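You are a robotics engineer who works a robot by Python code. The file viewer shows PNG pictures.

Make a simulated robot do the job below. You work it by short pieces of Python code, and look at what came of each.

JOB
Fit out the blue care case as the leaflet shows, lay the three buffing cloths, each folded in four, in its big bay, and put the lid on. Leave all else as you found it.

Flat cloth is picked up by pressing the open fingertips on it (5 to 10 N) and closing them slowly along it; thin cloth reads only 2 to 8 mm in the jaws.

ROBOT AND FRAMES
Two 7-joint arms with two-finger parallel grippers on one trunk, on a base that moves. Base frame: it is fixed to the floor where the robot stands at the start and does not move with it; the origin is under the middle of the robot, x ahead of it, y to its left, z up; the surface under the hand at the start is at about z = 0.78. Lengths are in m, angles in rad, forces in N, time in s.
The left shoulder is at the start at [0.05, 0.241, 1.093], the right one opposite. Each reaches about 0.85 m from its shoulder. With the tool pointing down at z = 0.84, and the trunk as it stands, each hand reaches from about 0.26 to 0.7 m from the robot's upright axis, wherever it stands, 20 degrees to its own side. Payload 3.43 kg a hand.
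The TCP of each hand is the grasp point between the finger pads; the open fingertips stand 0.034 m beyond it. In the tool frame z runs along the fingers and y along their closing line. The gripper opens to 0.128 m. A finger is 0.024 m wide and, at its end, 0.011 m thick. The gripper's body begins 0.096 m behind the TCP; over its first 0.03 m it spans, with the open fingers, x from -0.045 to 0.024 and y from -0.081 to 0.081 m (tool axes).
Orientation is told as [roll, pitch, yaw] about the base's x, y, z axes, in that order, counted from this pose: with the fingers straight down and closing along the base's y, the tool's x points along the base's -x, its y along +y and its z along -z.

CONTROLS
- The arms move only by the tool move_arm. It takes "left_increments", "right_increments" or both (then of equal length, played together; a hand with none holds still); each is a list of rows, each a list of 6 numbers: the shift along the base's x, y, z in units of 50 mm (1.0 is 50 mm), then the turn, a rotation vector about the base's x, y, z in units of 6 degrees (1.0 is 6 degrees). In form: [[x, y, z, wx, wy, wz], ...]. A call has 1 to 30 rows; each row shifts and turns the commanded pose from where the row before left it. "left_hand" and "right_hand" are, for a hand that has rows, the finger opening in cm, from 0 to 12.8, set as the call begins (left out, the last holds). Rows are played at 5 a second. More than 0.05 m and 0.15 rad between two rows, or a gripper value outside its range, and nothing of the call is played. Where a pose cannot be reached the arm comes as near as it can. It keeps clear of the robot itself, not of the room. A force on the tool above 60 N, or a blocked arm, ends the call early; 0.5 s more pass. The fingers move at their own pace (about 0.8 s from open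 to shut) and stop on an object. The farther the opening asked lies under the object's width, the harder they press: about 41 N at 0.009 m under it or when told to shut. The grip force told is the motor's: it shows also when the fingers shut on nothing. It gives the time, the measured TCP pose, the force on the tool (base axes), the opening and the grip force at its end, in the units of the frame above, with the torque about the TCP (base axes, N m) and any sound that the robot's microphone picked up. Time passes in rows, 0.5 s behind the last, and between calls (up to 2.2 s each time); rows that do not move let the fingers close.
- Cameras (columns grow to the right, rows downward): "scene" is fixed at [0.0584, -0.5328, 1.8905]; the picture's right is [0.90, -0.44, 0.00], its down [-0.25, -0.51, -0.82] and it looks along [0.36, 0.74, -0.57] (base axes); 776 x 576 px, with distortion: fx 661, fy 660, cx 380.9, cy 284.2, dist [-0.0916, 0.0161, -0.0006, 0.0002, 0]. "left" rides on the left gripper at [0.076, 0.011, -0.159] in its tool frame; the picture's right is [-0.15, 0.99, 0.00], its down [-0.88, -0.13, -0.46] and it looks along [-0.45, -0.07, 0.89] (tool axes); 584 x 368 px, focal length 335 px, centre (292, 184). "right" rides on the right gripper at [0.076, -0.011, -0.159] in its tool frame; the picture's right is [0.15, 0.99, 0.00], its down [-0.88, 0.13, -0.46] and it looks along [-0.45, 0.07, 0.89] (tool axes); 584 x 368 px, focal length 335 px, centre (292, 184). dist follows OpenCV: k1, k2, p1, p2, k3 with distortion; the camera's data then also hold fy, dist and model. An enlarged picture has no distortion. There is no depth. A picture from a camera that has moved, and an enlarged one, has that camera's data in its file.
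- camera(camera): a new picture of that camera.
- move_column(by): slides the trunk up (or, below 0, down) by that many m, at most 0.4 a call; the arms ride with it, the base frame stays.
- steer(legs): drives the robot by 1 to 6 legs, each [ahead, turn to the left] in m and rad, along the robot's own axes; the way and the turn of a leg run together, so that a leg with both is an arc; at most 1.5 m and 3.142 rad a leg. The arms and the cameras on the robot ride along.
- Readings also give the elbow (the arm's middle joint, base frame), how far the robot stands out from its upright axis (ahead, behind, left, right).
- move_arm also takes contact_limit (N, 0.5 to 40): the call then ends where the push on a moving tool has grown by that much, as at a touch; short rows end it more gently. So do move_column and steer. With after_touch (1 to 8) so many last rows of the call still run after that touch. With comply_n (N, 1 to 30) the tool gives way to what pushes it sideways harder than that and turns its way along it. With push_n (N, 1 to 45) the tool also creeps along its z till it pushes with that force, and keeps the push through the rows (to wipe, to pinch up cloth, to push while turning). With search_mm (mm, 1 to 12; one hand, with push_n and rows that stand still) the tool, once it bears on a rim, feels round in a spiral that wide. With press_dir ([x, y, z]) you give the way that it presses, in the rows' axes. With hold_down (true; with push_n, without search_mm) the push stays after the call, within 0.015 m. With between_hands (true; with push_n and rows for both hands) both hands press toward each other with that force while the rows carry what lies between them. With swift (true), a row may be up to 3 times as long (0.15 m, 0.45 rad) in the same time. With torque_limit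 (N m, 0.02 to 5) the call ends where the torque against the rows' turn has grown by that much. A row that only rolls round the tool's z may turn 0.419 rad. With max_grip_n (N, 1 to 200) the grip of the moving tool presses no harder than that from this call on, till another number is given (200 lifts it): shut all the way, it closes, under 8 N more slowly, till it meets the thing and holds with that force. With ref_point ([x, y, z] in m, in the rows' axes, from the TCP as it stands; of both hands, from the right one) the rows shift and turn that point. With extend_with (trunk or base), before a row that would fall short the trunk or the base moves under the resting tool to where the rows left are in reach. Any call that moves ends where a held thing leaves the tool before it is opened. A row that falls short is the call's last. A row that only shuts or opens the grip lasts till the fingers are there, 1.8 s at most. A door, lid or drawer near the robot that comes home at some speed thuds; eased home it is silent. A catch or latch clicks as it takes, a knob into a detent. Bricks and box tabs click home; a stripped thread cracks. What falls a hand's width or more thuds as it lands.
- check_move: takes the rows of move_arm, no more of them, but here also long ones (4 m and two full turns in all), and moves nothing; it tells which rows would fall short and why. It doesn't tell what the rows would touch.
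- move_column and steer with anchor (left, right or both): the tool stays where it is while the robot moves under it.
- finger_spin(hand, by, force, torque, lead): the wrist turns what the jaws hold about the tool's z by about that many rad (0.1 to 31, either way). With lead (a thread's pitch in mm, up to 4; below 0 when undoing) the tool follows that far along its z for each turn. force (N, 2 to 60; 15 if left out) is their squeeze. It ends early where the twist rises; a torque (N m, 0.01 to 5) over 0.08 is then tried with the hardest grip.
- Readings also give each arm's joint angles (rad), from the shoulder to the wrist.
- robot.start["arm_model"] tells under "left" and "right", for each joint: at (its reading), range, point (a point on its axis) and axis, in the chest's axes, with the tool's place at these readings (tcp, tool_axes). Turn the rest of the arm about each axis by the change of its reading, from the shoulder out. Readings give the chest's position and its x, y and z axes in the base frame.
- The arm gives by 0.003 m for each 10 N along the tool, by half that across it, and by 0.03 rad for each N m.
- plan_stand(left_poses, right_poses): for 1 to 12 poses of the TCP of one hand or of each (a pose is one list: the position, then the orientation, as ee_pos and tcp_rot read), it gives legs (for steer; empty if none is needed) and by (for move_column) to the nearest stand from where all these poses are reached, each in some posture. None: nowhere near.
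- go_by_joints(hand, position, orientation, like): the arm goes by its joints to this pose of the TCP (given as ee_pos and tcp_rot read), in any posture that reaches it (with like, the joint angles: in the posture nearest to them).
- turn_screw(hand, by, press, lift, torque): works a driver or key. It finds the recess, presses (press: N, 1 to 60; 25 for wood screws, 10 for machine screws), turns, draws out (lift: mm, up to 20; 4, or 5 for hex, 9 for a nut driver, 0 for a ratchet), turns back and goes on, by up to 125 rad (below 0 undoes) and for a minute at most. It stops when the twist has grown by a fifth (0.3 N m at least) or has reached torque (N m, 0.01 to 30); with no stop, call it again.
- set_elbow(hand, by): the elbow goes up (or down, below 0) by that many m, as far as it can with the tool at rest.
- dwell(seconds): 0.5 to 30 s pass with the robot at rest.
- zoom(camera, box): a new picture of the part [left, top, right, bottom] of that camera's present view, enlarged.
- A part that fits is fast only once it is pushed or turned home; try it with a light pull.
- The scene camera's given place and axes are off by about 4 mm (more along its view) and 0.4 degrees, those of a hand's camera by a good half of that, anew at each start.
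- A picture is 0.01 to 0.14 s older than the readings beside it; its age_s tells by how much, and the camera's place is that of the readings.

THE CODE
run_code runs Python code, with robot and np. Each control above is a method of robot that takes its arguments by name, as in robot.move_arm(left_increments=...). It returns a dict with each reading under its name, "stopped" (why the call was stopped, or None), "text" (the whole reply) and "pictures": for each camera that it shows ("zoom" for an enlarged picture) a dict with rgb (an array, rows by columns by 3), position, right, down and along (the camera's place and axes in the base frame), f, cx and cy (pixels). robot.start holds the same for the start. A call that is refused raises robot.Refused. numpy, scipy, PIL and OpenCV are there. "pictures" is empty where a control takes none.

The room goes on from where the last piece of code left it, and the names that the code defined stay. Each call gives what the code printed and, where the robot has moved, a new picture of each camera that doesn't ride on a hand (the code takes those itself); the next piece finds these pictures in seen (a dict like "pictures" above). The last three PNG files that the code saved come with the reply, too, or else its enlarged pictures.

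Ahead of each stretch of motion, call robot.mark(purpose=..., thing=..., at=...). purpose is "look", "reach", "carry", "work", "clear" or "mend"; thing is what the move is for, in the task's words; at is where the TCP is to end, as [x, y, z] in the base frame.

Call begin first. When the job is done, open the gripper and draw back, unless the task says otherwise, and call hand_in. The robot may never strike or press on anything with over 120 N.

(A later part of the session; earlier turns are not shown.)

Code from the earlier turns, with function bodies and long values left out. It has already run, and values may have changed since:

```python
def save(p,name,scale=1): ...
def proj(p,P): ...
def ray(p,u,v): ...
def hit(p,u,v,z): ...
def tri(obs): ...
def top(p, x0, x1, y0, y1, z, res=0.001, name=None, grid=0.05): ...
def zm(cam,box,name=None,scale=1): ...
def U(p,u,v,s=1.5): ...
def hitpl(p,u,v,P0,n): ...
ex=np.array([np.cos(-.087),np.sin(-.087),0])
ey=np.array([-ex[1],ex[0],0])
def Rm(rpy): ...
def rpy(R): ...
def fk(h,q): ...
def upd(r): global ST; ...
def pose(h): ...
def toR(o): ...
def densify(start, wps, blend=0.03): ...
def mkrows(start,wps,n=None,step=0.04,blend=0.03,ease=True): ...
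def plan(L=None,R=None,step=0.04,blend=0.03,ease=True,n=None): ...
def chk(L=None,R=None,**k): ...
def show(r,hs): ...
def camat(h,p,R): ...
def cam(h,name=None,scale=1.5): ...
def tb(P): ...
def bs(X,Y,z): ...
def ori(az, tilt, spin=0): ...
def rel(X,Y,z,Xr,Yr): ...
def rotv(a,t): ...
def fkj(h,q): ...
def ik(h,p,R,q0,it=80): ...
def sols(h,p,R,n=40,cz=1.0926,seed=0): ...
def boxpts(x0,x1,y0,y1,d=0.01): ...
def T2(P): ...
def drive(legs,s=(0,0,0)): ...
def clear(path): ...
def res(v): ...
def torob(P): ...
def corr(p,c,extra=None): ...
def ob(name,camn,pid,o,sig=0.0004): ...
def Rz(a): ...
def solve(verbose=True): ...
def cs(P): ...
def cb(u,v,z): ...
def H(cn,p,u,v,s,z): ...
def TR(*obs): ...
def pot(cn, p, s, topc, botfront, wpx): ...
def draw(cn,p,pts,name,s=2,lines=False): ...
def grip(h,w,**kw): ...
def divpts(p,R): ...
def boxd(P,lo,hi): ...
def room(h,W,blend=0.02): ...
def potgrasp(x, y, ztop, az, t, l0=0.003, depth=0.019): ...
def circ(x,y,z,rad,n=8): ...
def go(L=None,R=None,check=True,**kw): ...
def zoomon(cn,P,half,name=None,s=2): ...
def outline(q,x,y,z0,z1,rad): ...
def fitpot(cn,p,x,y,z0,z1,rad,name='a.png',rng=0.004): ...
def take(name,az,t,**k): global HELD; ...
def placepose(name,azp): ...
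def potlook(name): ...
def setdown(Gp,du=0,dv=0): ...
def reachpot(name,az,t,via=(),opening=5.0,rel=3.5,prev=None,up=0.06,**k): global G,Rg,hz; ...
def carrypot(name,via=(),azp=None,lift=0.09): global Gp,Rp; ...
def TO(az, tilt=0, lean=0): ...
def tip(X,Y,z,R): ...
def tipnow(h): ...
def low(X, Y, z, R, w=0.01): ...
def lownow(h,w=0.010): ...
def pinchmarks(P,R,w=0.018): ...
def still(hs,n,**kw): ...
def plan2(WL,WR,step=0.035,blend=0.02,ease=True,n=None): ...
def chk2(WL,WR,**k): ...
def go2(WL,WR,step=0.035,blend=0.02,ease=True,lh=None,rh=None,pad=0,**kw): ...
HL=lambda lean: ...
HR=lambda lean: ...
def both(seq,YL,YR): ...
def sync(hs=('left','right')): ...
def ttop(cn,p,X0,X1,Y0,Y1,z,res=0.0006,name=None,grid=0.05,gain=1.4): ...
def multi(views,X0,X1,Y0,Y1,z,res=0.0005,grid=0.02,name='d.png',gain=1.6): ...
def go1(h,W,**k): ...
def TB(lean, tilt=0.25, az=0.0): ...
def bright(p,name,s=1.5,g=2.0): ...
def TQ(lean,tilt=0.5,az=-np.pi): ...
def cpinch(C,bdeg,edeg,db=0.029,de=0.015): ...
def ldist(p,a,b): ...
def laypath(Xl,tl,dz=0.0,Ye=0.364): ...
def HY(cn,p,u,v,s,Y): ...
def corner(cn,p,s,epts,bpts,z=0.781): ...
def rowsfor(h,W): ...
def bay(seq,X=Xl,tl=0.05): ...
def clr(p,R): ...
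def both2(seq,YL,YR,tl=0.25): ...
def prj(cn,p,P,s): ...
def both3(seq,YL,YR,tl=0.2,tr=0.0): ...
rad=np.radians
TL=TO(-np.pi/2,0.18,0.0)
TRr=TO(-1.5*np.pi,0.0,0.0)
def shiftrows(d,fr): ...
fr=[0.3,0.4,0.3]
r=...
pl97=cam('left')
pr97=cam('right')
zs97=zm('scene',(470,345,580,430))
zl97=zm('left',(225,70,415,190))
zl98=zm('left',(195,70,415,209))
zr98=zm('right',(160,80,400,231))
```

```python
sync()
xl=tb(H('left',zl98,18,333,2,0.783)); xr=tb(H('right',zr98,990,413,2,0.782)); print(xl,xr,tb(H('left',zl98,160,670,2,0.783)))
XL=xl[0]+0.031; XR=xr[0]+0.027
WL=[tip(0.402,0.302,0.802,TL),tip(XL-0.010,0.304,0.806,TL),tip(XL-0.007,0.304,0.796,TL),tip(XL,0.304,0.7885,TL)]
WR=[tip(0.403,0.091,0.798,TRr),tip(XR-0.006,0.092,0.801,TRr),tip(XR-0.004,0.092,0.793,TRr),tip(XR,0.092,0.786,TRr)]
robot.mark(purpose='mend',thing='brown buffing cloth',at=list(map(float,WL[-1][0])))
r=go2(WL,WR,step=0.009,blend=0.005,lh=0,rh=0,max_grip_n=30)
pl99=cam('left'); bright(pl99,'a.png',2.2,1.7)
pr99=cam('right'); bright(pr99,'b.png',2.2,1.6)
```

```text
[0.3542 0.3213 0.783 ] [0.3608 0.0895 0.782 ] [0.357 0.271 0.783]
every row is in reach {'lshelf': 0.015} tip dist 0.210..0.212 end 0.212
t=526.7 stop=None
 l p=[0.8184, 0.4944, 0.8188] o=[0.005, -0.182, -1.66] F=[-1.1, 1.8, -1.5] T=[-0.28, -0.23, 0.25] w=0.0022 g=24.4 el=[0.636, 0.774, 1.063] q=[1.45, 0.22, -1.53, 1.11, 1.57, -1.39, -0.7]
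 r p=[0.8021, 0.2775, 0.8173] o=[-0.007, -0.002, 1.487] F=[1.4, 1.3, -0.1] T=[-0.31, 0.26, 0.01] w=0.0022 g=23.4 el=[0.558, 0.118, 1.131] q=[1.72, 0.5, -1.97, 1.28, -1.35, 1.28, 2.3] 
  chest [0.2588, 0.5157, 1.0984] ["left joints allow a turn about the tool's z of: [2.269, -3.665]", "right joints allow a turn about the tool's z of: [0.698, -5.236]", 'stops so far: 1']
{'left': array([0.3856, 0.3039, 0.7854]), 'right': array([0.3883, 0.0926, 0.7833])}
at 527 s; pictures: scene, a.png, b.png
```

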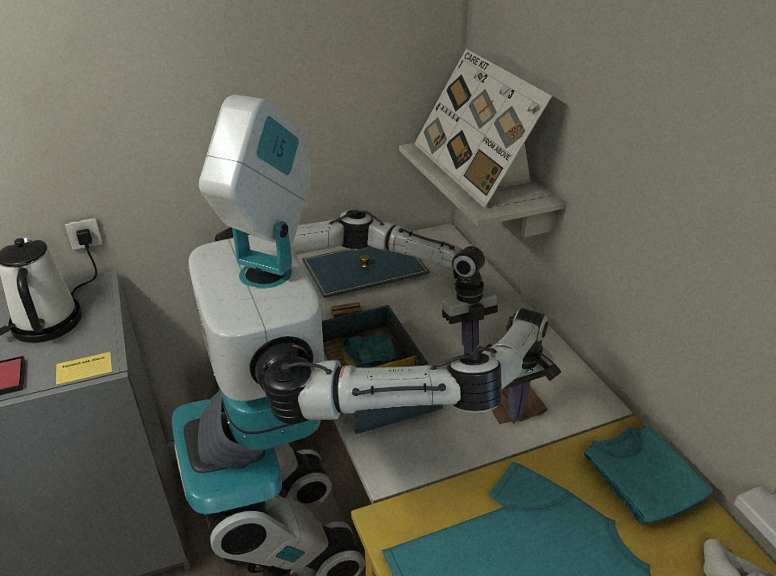

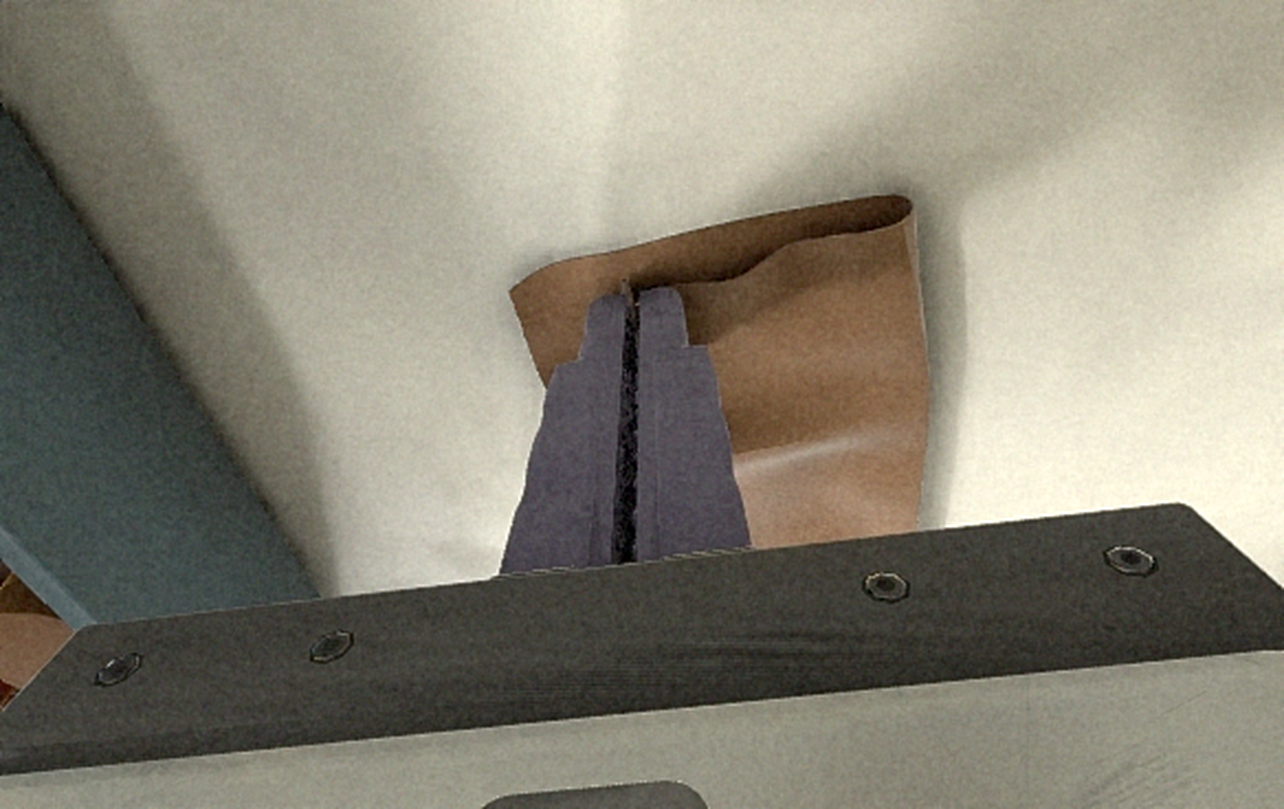

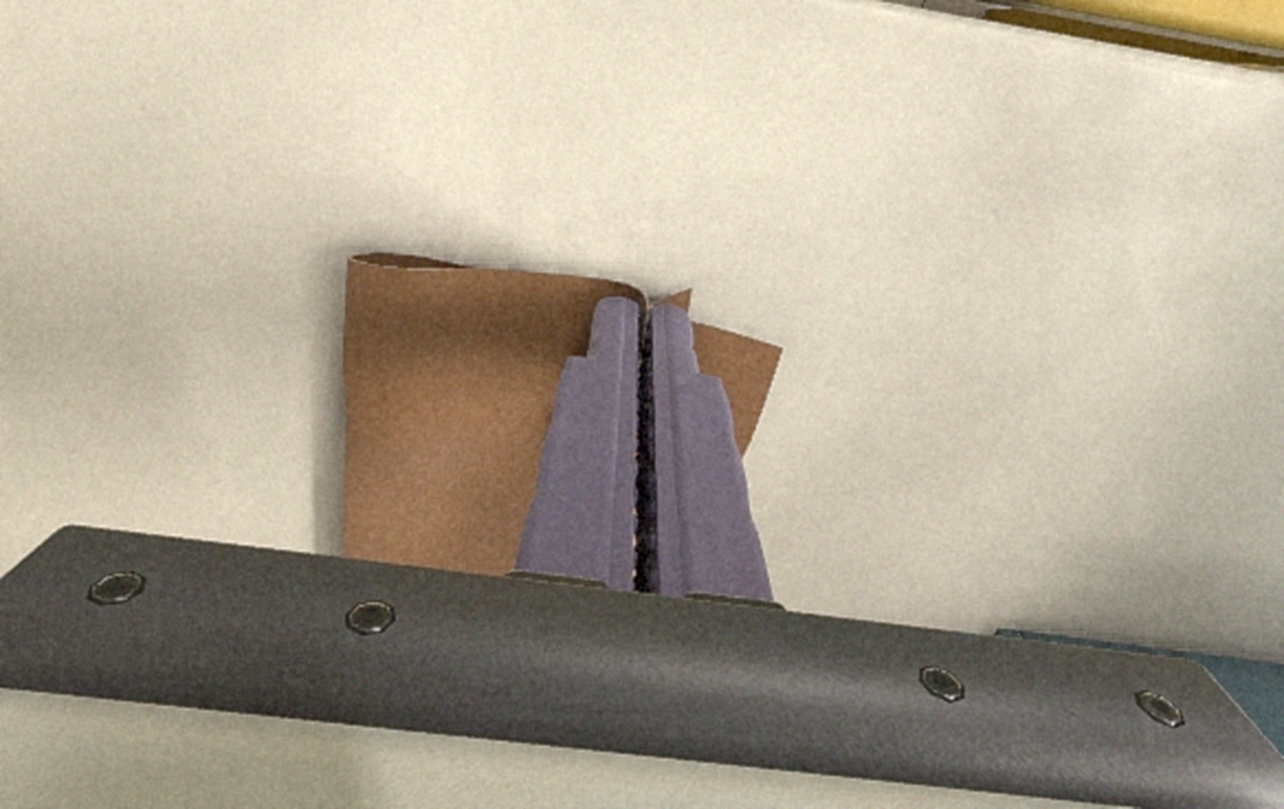

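```python
print(tb(H('left',pl99,509,292,2.2,0.783)),tb(H('right',pr99,783,348,2.2,0.782)))
zl99=zm('left',(225,95,345,171)); bright(zl99,'c.png',1.5,2.4)
robot.mark(purpose='clear',thing='brown buffing cloth',at=list(map(float,pose('left')[0])))
still(['left','right'],2,push_n=4,press_dir=[0,0,-1])
still(['left','right'],3,push_n=4,press_dir=[0,0,-1],left_hand=3.0,right_hand=3.9)
pl100=cam('left'); bright(pl100,'a.png',2.2,1.7)
pr100=cam('right'); bright(pr100,'b.png',2.2,1.6)
```

```text
[0.3519 0.3211 0.783 ] [0.3481 0.088  0.782 ]
t=527.3 stop=None
 l p=[0.8185, 0.4944, 0.8174] o=[0.007, -0.182, -1.66] F=[-0.9, 1.9, 3.0] T=[-0.16, -0.14, 0.25] w=0.0022 g=23.3 el=[0.636, 0.773, 1.062] q=[1.45, 0.21, -1.53, 1.1, 1.57, -1.39, -0.7]
 r p=[0.8022, 0.2774, 0.816] o=[-0.009, -0.004, 1.485] F=[1.2, 1.3, 4.0] T=[-0.34, 0.34, -0.07] w=0.0022 g=24.0 el=[0.558, 0.118, 1.13] q=[1.71, 0.5, -1.97, 1.28, -1.35, 1.28, 2.3] 
  chest [0.2584, 0.5158, 1.0987] ["left joints allow a turn about the tool's z of: [2.269, -3.665]", "right joints allow a turn about the tool's z of: [0.698, -5.236]", 'stops so far: 1']
{'left': array([0.3858, 0.3138, 0.7822]), 'right': array([0.3884, 0.0923, 0.782 ])}
t=528.5 stop=None
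 l p=[0.8191, 0.4944, 0.8174] o=[0.01, -0.183, -1.662] F=[1.4, 1.1, 5.2] T=[-0.13, -0.05, 0.23] w=0.03 g=0.1 el=[0.636, 0.774, 1.062] q=[1.45, 0.22, -1.53, 1.11, 1.57, -1.39, -0.7]
 r p=[0.803, 0.2773, 0.8162] o=[-0.011, -0.005, 1.485] F=[2.0, 1.7, 3.8] T=[-0.26, 0.26, -0.06] w=0.0389 g=0.0 el=[0.558, 0.118, 1.13] q=[1.71, 0.5, -1.97, 1.28, -1.35, 1.28, 2.3] 
  chest [0.2585, 0.5158, 1.0985] ["left joints allow a turn about the tool's z of: [2.269, -3.665]", "right joints allow a turn about the tool's z of: [0.698, -5.236]", 'stops so far: 1']
{'left': array([0.3865, 0.3138, 0.7821]), 'right': array([0.3893, 0.0923, 0.7822])}
at 529 s; pictures: scene, c.png, a.png, b.png
```

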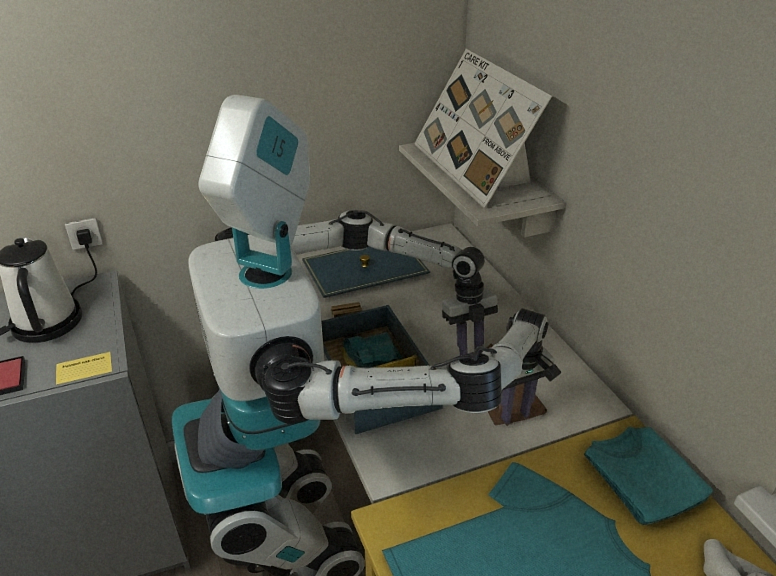

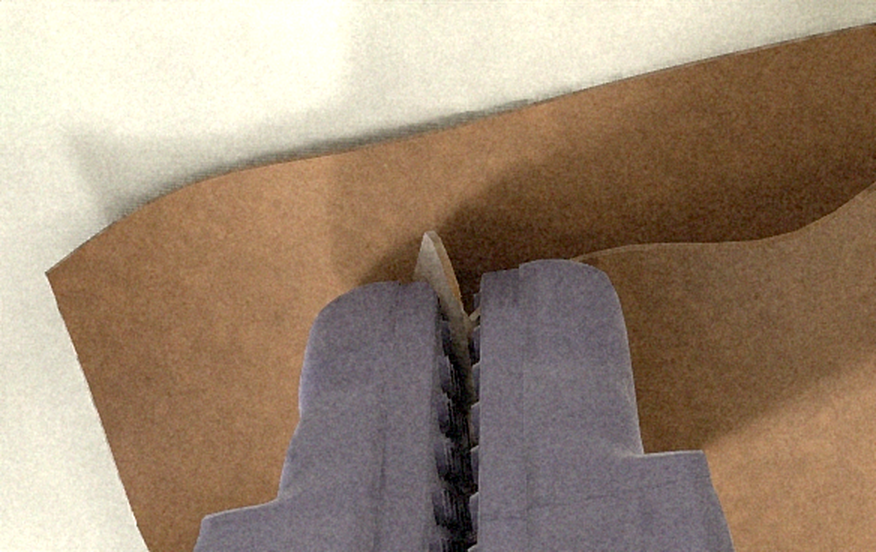

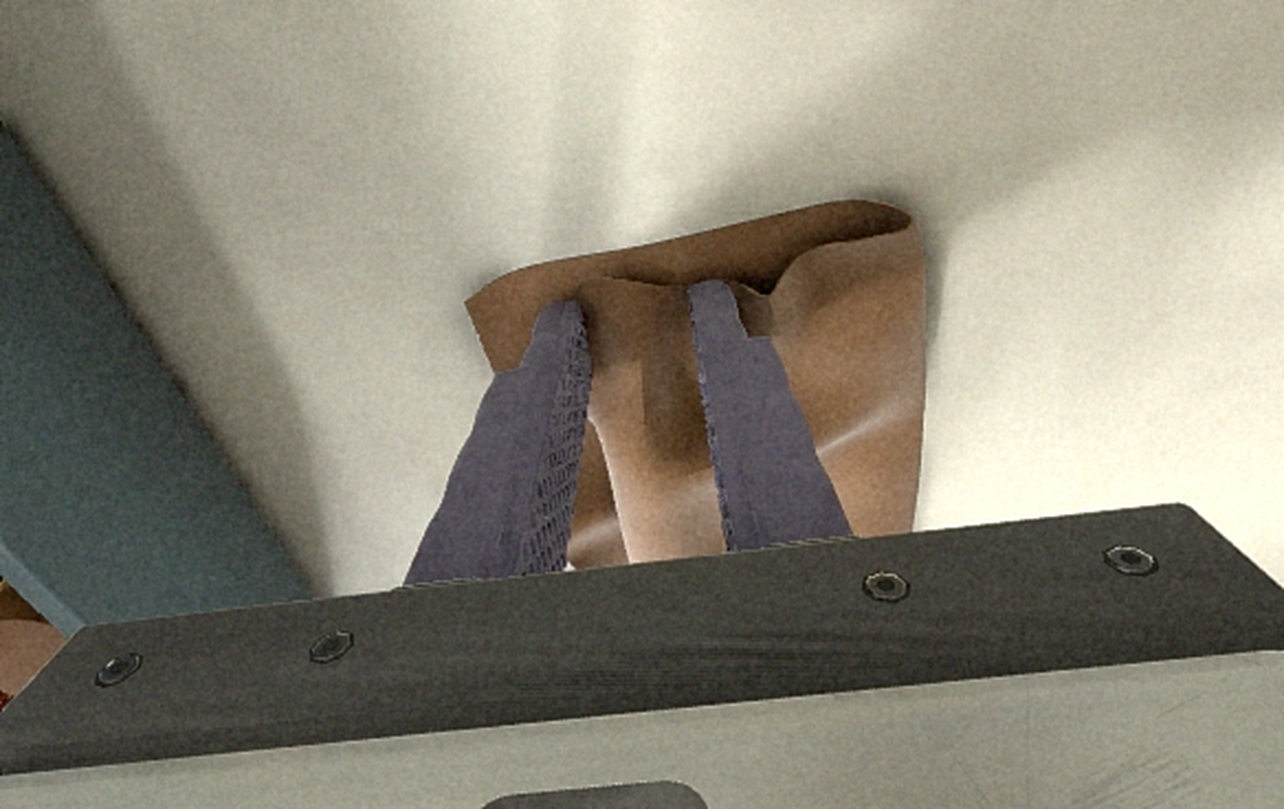

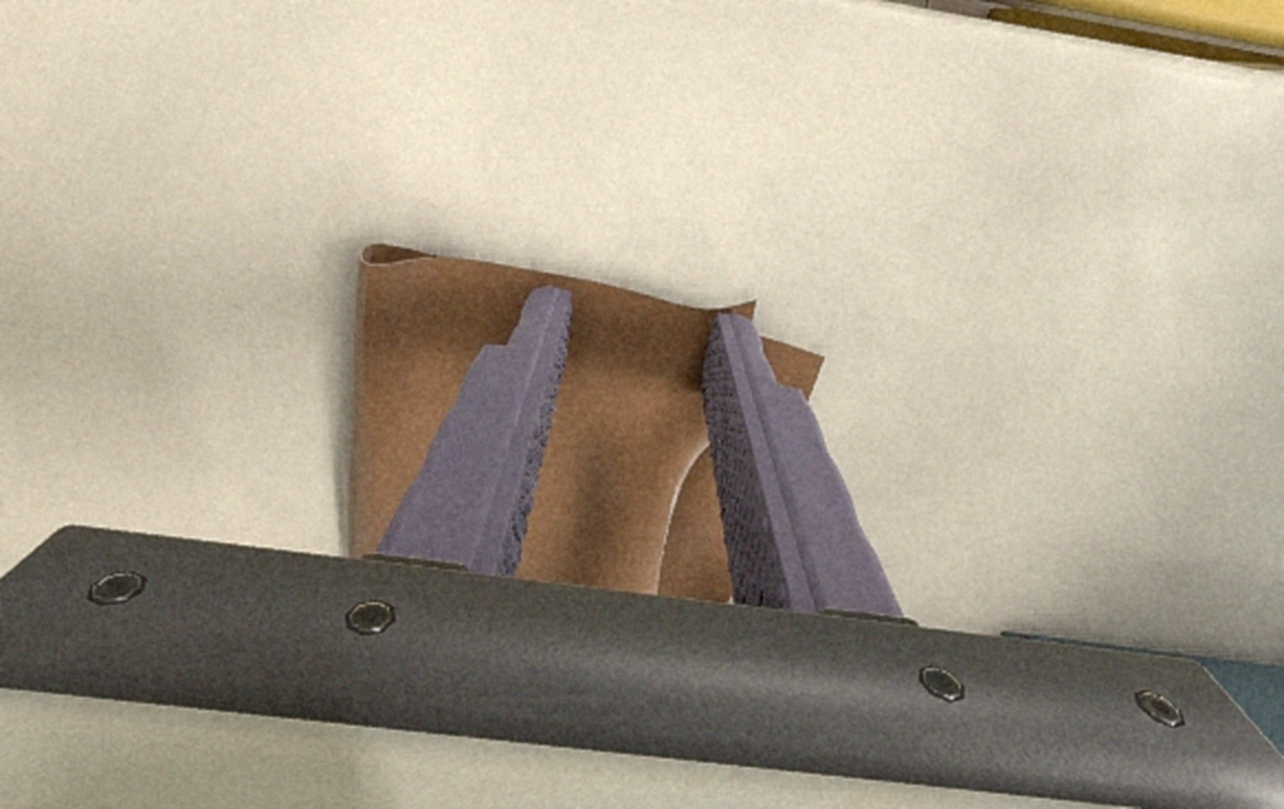

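```python
sync()
RS=TO(0.0,0.16,0.0)
WL=[tip(0.386,0.305,0.815,TL),tip(0.392,0.305,0.84,TO(rad(-45),0.22,0.0)),low(0.40,0.303,0.825,RS)]
WR=[tip(0.388,0.092,0.82,TRr),tip(0.36,0.07,0.91,TO(rad(-255),0.25,0.03)),tip(0.33,0.05,0.95,TO(rad(-245),0.42,0.0))]
print(chk(L=WL,R=WR),room('left',WL))
robot.mark(purpose='reach',thing='brown buffing cloth',at=list(map(float,low(0.40,0.30,0.783,RS)[0])))
r=go(L=WL,R=WR,step=0.025,blend=0.02)
pl101=cam('left'); bright(pl101,'a.png',2.2,1.6)
pr101=cam('right'); bright(pr101,'b.png',1.8,1.4)
zs101=zm('scene',(455,335,565,435)); bright(zs101,'c.png',1.5,1.8)
```

```text
every row is in reach {'shelf': 0.006}
Traceback (most recent call last):
  File "code242", line 7, in <module>
    r=go(L=WL,R=WR,step=0.025,blend=0.02)
  File "code43", line 10, in go
    if d and min(d.values())<0.008: raise RuntimeError(('room',h,d))
                                    ^^^^^^^^^^^^^^^^^^^^^^^^^^^^^^^^
RuntimeError: ('room', 'left', {'shelf': 0.006})
at 529 s; pictures: scene
```

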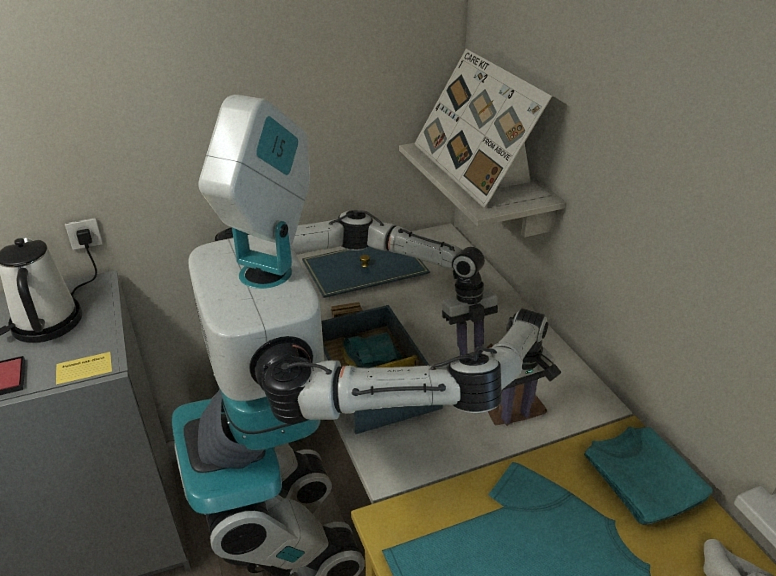

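```python
WL=[tip(0.384,0.303,0.81,TO(-np.pi/2,0.16,0.06)),tip(0.388,0.30,0.832,TO(rad(-45),0.16,0.08)),low(0.397,0.298,0.825,RS)]
print(chk(L=WL,R=WR),room('left',WL))
robot.mark(purpose='reach',thing='brown buffing cloth',at=list(map(float,low(0.40,0.30,0.783,RS)[0])))
r=go(L=WL,R=WR,step=0.025,blend=0.02)
pl101=cam('left'); bright(pl101,'a.png',2.2,1.6)
pr101=cam('right'); bright(pr101,'b.png',1.8,1.4)
zs101=zm('scene',(455,335,565,435)); bright(zs101,'c.png',1.5,1.8)
```

```text
every row is in reach {'shelf': 0.022}
t=533.5 stop=None
 l p=[0.8319, 0.4813, 0.8563] o=[0.007, -0.159, -0.089] F=[-1.0, 2.4, -1.1] T=[-0.51, -0.22, 0.09] w=0.0302 g=0.0 el=[0.638, 0.74, 1.084] q=[1.53, 0.11, -1.52, 1.12, 1.37, -1.51, 1.0]
 r p=[0.7439, 0.2269, 0.9784] o=[-0.014, -0.421, 1.929] F=[0.0, 1.4, -2.5] T=[-0.01, 0.03, -0.02] w=0.0392 g=0.0 el=[0.491, 0.042, 1.156] q=[1.85, 0.82, -1.71, 1.28, -0.98, 1.65, 1.64] 
  chest [0.2592, 0.5156, 1.0967] ["left joints allow a turn about the tool's z of: [4.014, -1.92]", "right joints allow a turn about the tool's z of: [1.396, -4.712]", 'stops so far: 1']
at 533 s; pictures: scene, a.png, b.png, c.png
```

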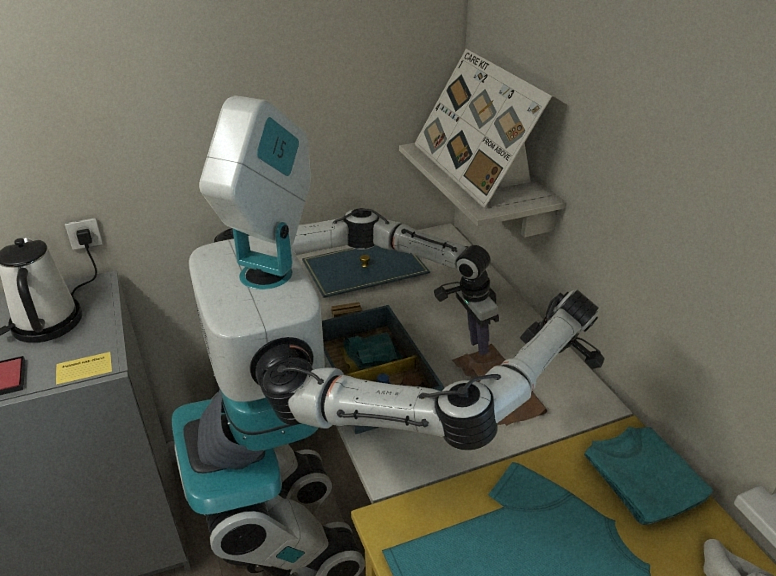

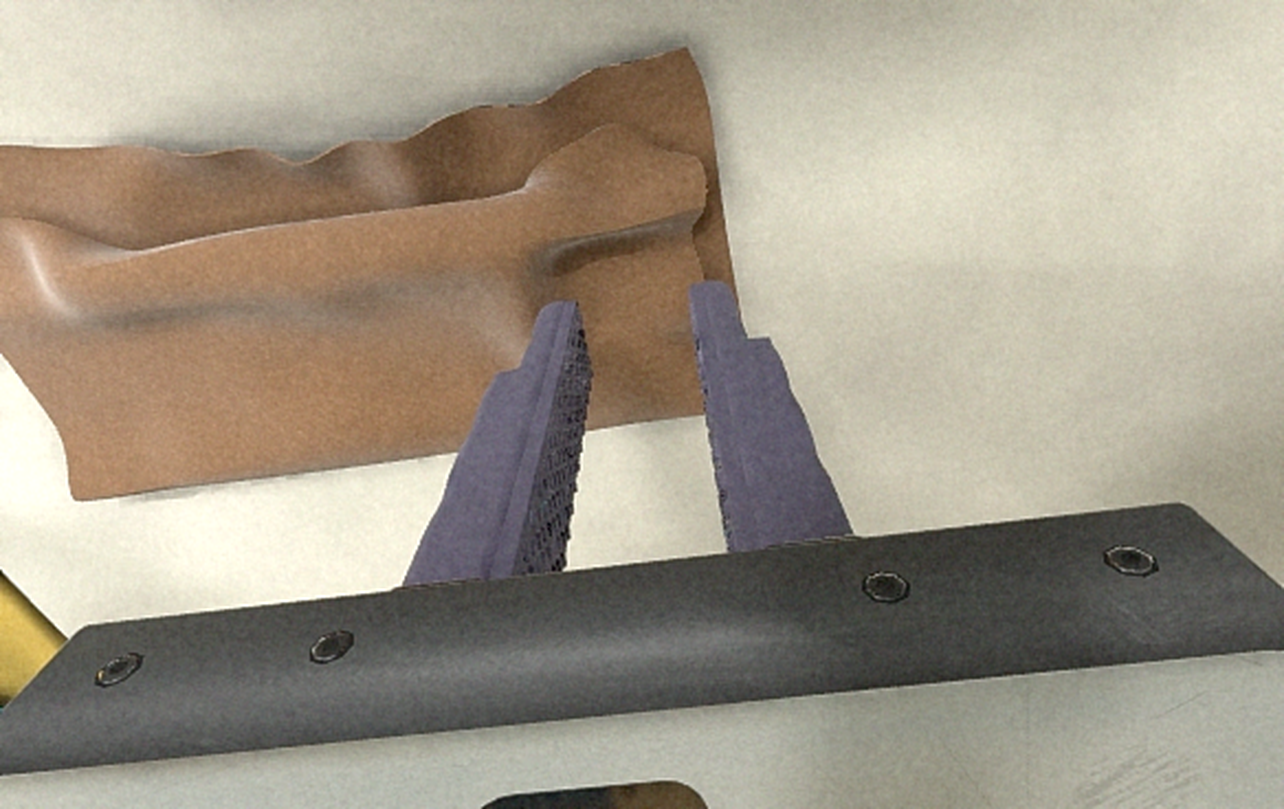

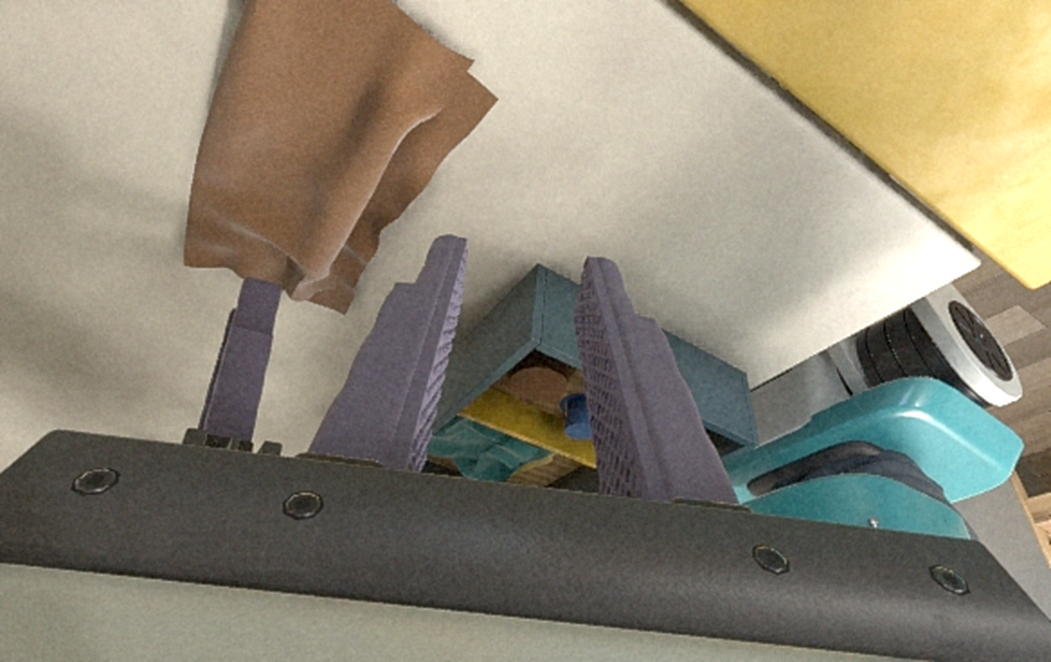

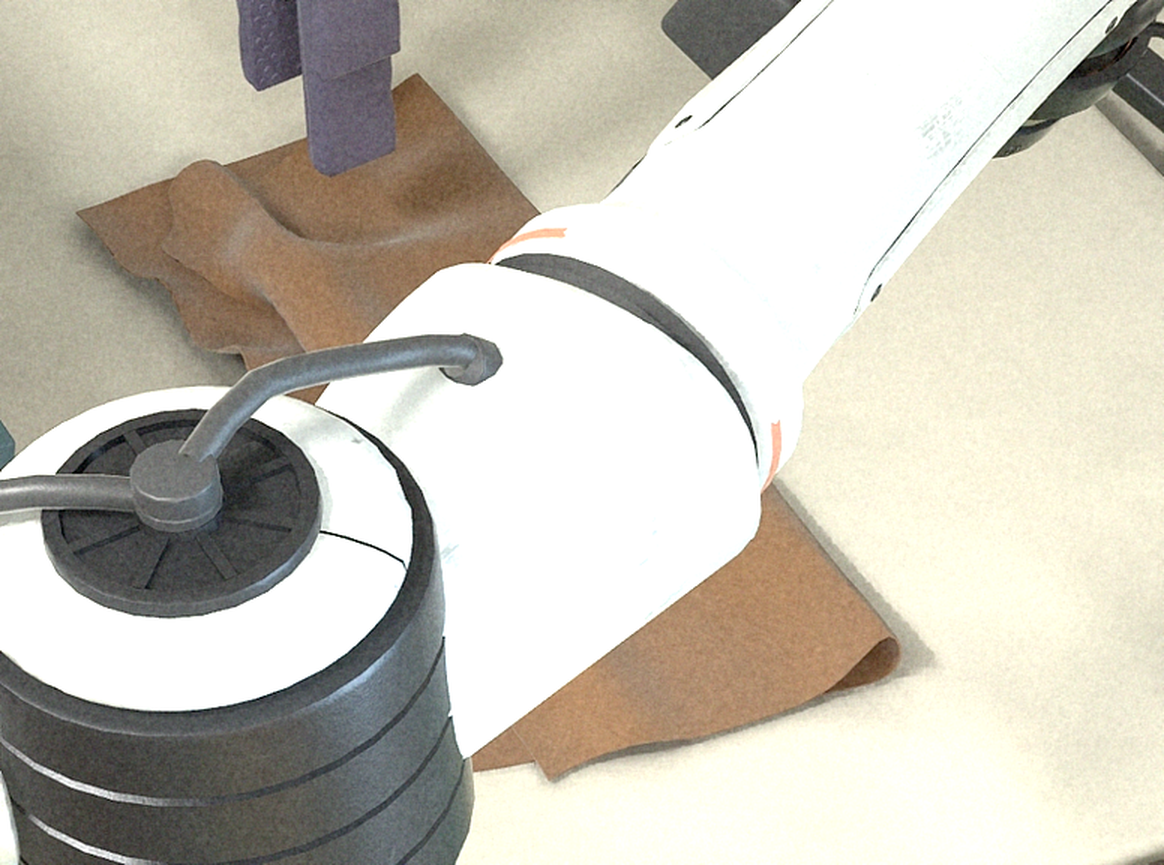

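```python
zl101=zm('left',(235,10,385,200)); bright(zl101,'a.png',2.4,2.2)
for nme,pts,z in (('top',[(705,200),(692,232),(697,260),(703,282)],0.786),('low',[(688,47),(720,190),(728,240),(734,285)],0.782),('hem',[(545,265),(690,218),(530,190),(618,123)],0.792),('crease',[(590,430),(700,414),(75,500)],0.788)):
    print(nme,[np.round(tb(H('left',pl101,u,v,2.2,z)),4).tolist() for u,v in pts])
zs102=zm('scene',(458,338,512,378)); bright(zs102,'c.png',1.5,2.2)
multi([('left',zl101),('scene',zs102)],0.33,0.48,0.24,0.35,0.784,res=0.0002,grid=0.01,name='b.png',gain=2.1)
```

```text
top [[0.3841, 0.3224, 0.786], [0.3937, 0.3174, 0.786], [0.4034, 0.318, 0.786], [0.4115, 0.3192, 0.786]]
low [[0.3417, 0.322, 0.782], [0.3832, 0.3275, 0.782], [0.3999, 0.3287, 0.782], [0.4163, 0.3296, 0.782]]
hem [[0.3949, 0.2708, 0.792], [0.3866, 0.317, 0.792], [0.371, 0.2717, 0.792], [0.3561, 0.3001, 0.792]]
crease [[0.4643, 0.272, 0.788], [0.4636, 0.3131, 0.788], [0.4657, 0.0688, 0.788]]
at 533 s; pictures: a.png, c.png, b.png
```

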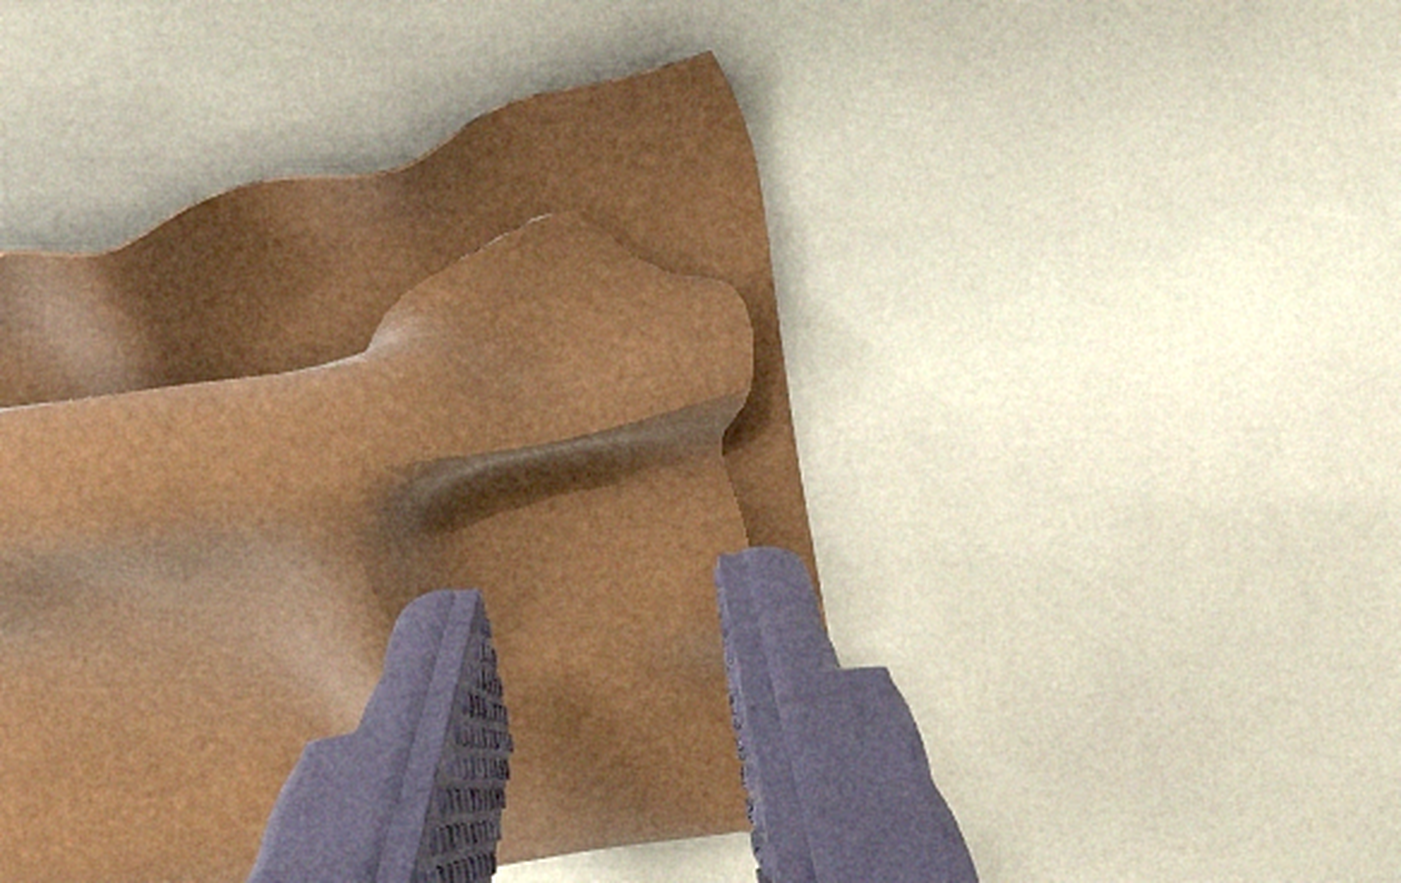

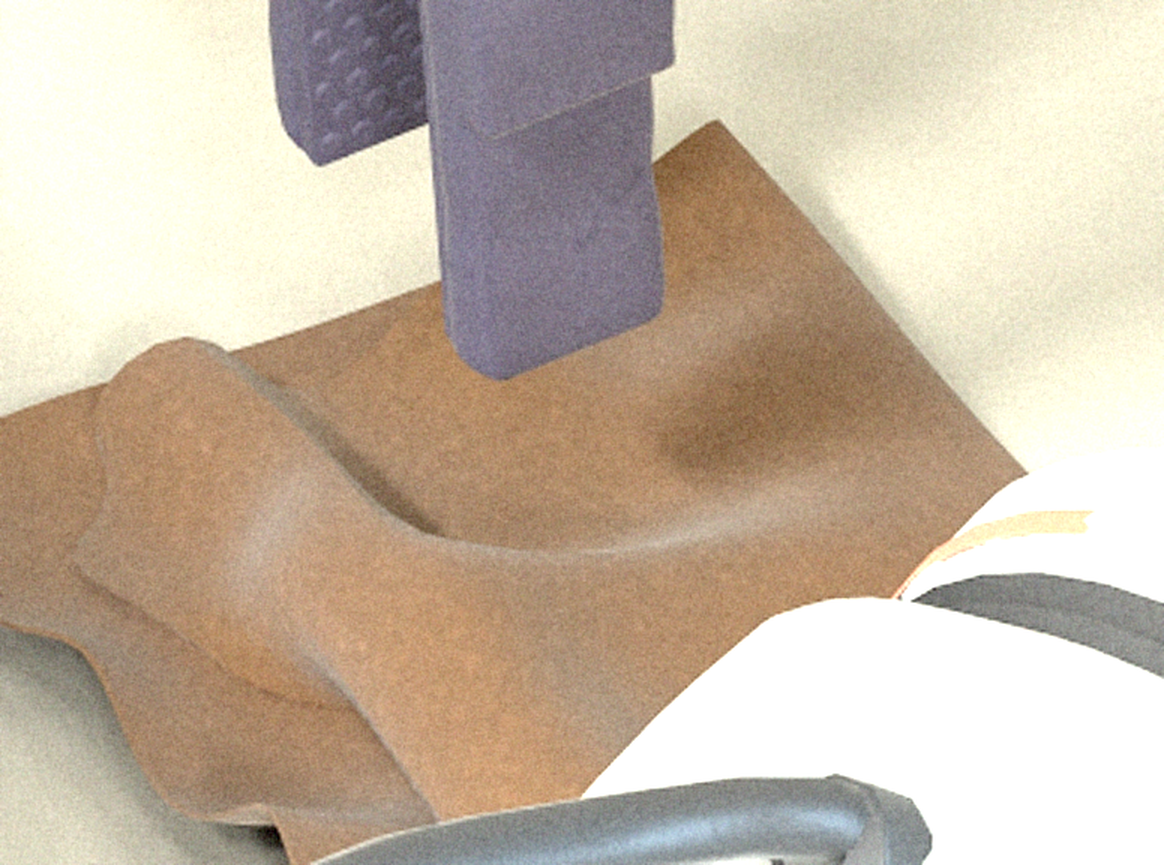

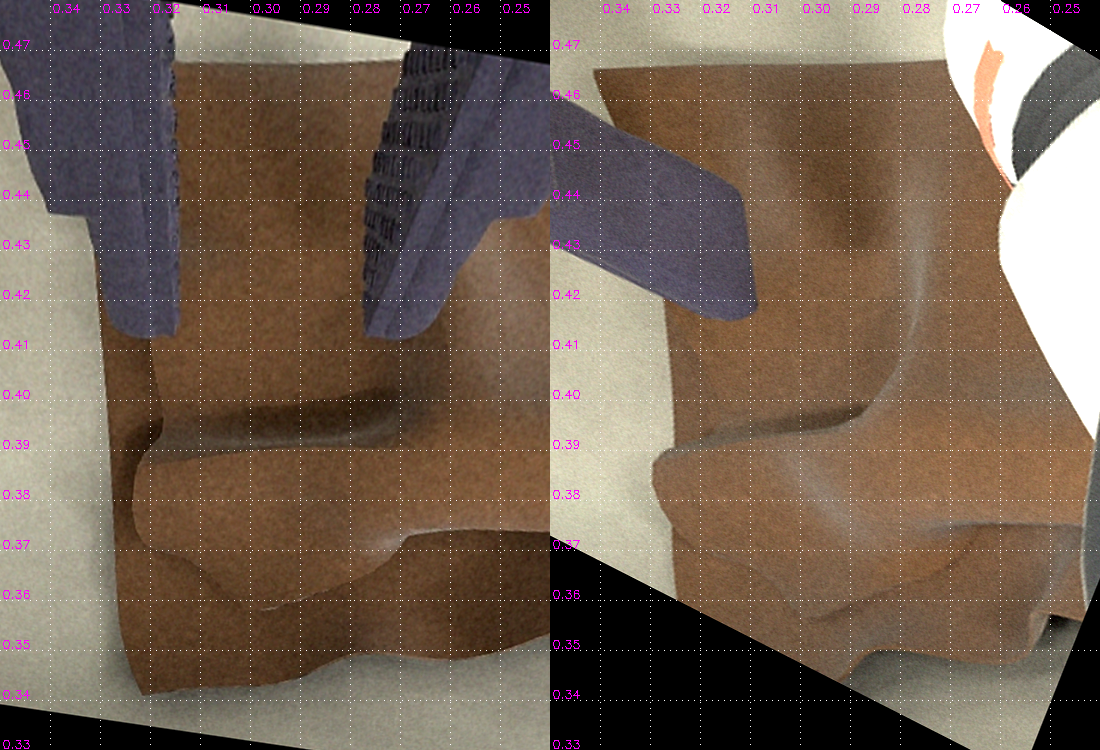

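```python
sync()
RS=TO(0.0,0.08,0.0)
W=[tip(0.411,0.299,0.80,RS),tip(0.413,0.299,0.7855,RS)]
robot.mark(purpose='reach',thing='brown buffing cloth',at=list(map(float,W[-1][0])))
r=go(L=W,step=0.011,blend=0.006,lh=4.6)
still(['left'],4,push_n=7,press_dir=[0,0,-1])
zl103=zm('left',(220,70,380,190)); bright(zl103,'b.png',2,2.2)
```

```text
t=534.9 stop=None
 l p=[0.8427, 0.4815, 0.8199] o=[0.002, -0.078, -0.087] F=[0.4, 1.2, -0.5] T=[-0.12, 0.02, 0.07] w=0.0462 g=0.1 el=[0.636, 0.717, 1.069] q=[1.48, 0.03, -1.55, 0.91, 1.43, -1.48, 0.88] 
  chest [0.2591, 0.5156, 1.0959] ["left joints allow a turn about the tool's z of: [3.84, -2.094]", 'stops so far: 1']
t=535.8 stop=None
 l p=[0.8426, 0.481, 0.8163] o=[0.004, -0.08, -0.087] F=[0.6, 1.7, 7.9] T=[-0.07, 0.2, 0.08] w=0.0462 g=0.0 el=[0.635, 0.715, 1.066] q=[1.47, 0.03, -1.55, 0.9, 1.42, -1.48, 0.87] 
  chest [0.2585, 0.5157, 1.096] ["left joints allow a turn about the tool's z of: [3.84, -2.094]", 'stops so far: 1']
{'left': array([0.4081, 0.299 , 0.782 ])}
at 536 s; pictures: scene, b.png
```

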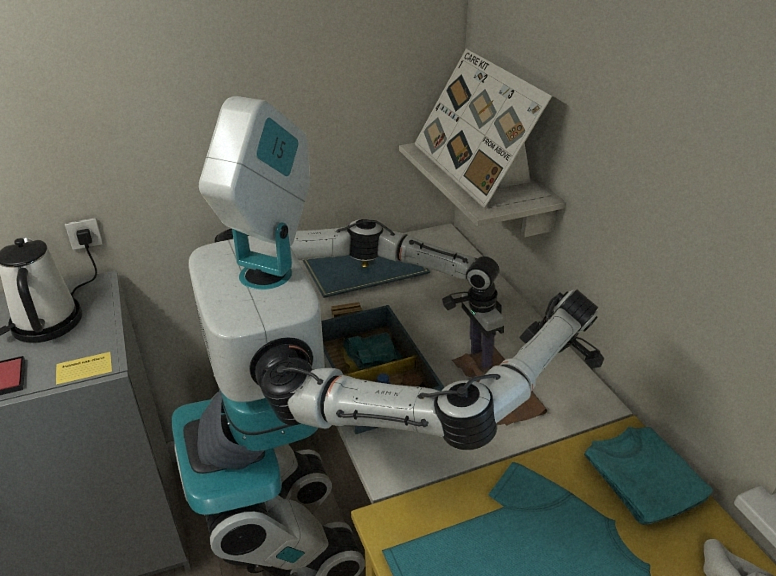

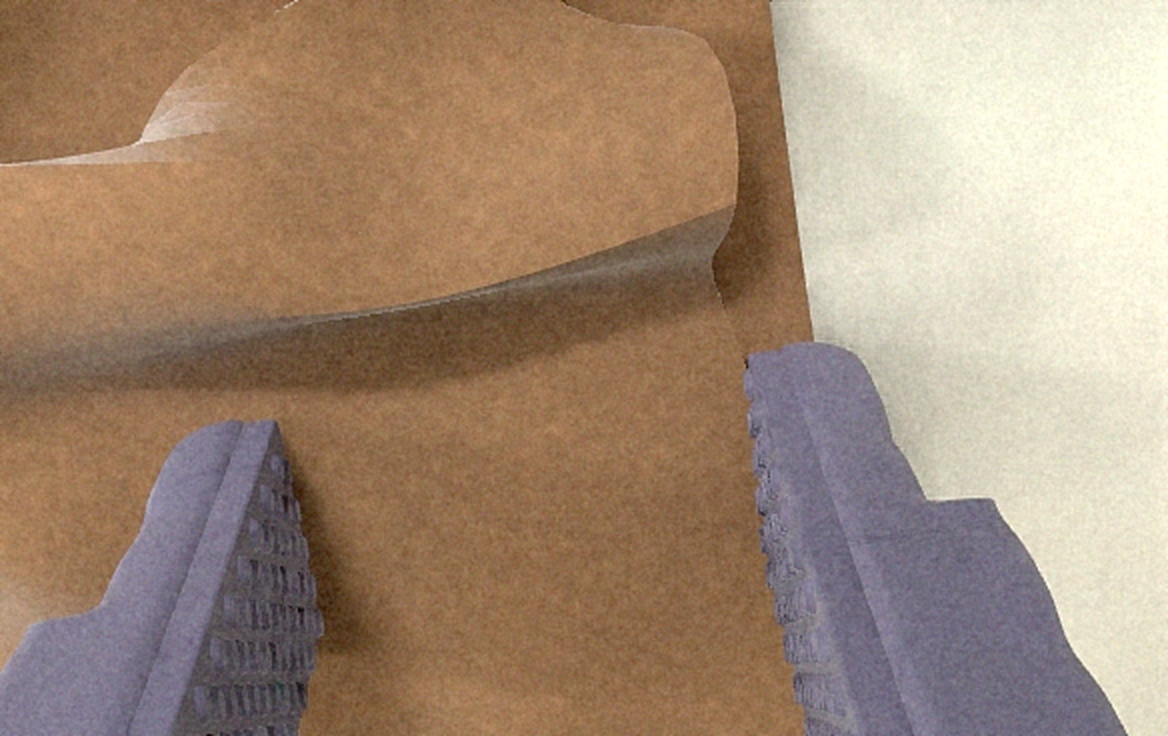

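```python
robot.mark(purpose='work',thing='brown buffing cloth',at=list(map(float,pose('left')[0])))
still(['left'],7,push_n=7,press_dir=[0,0,-1],left_hand=0,max_grip_n=7.5)
pl104=cam('left'); bright(pl104,'a.png',2.2,1.7)
zs104=zm('scene',(450,335,512,383)); bright(zs104,'b.png',1.5,2.2)
```

```text
t=540.4 stop=None
 l p=[0.8425, 0.4799, 0.8167] o=[-0.002, -0.086, -0.085] F=[1.1, -0.6, 7.1] T=[-0.17, 0.19, 0.1] w=0.0025 g=22.2 el=[0.636, 0.717, 1.066] q=[1.47, 0.03, -1.54, 0.92, 1.41, -1.47, 0.88] 
  chest [0.2586, 0.5155, 1.0959] ["left joints allow a turn about the tool's z of: [3.84, -2.094]", 'stops so far: 1']
{'left': array([0.4079, 0.2976, 0.7823])}
at 540 s; pictures: scene, a.png, b.png
```

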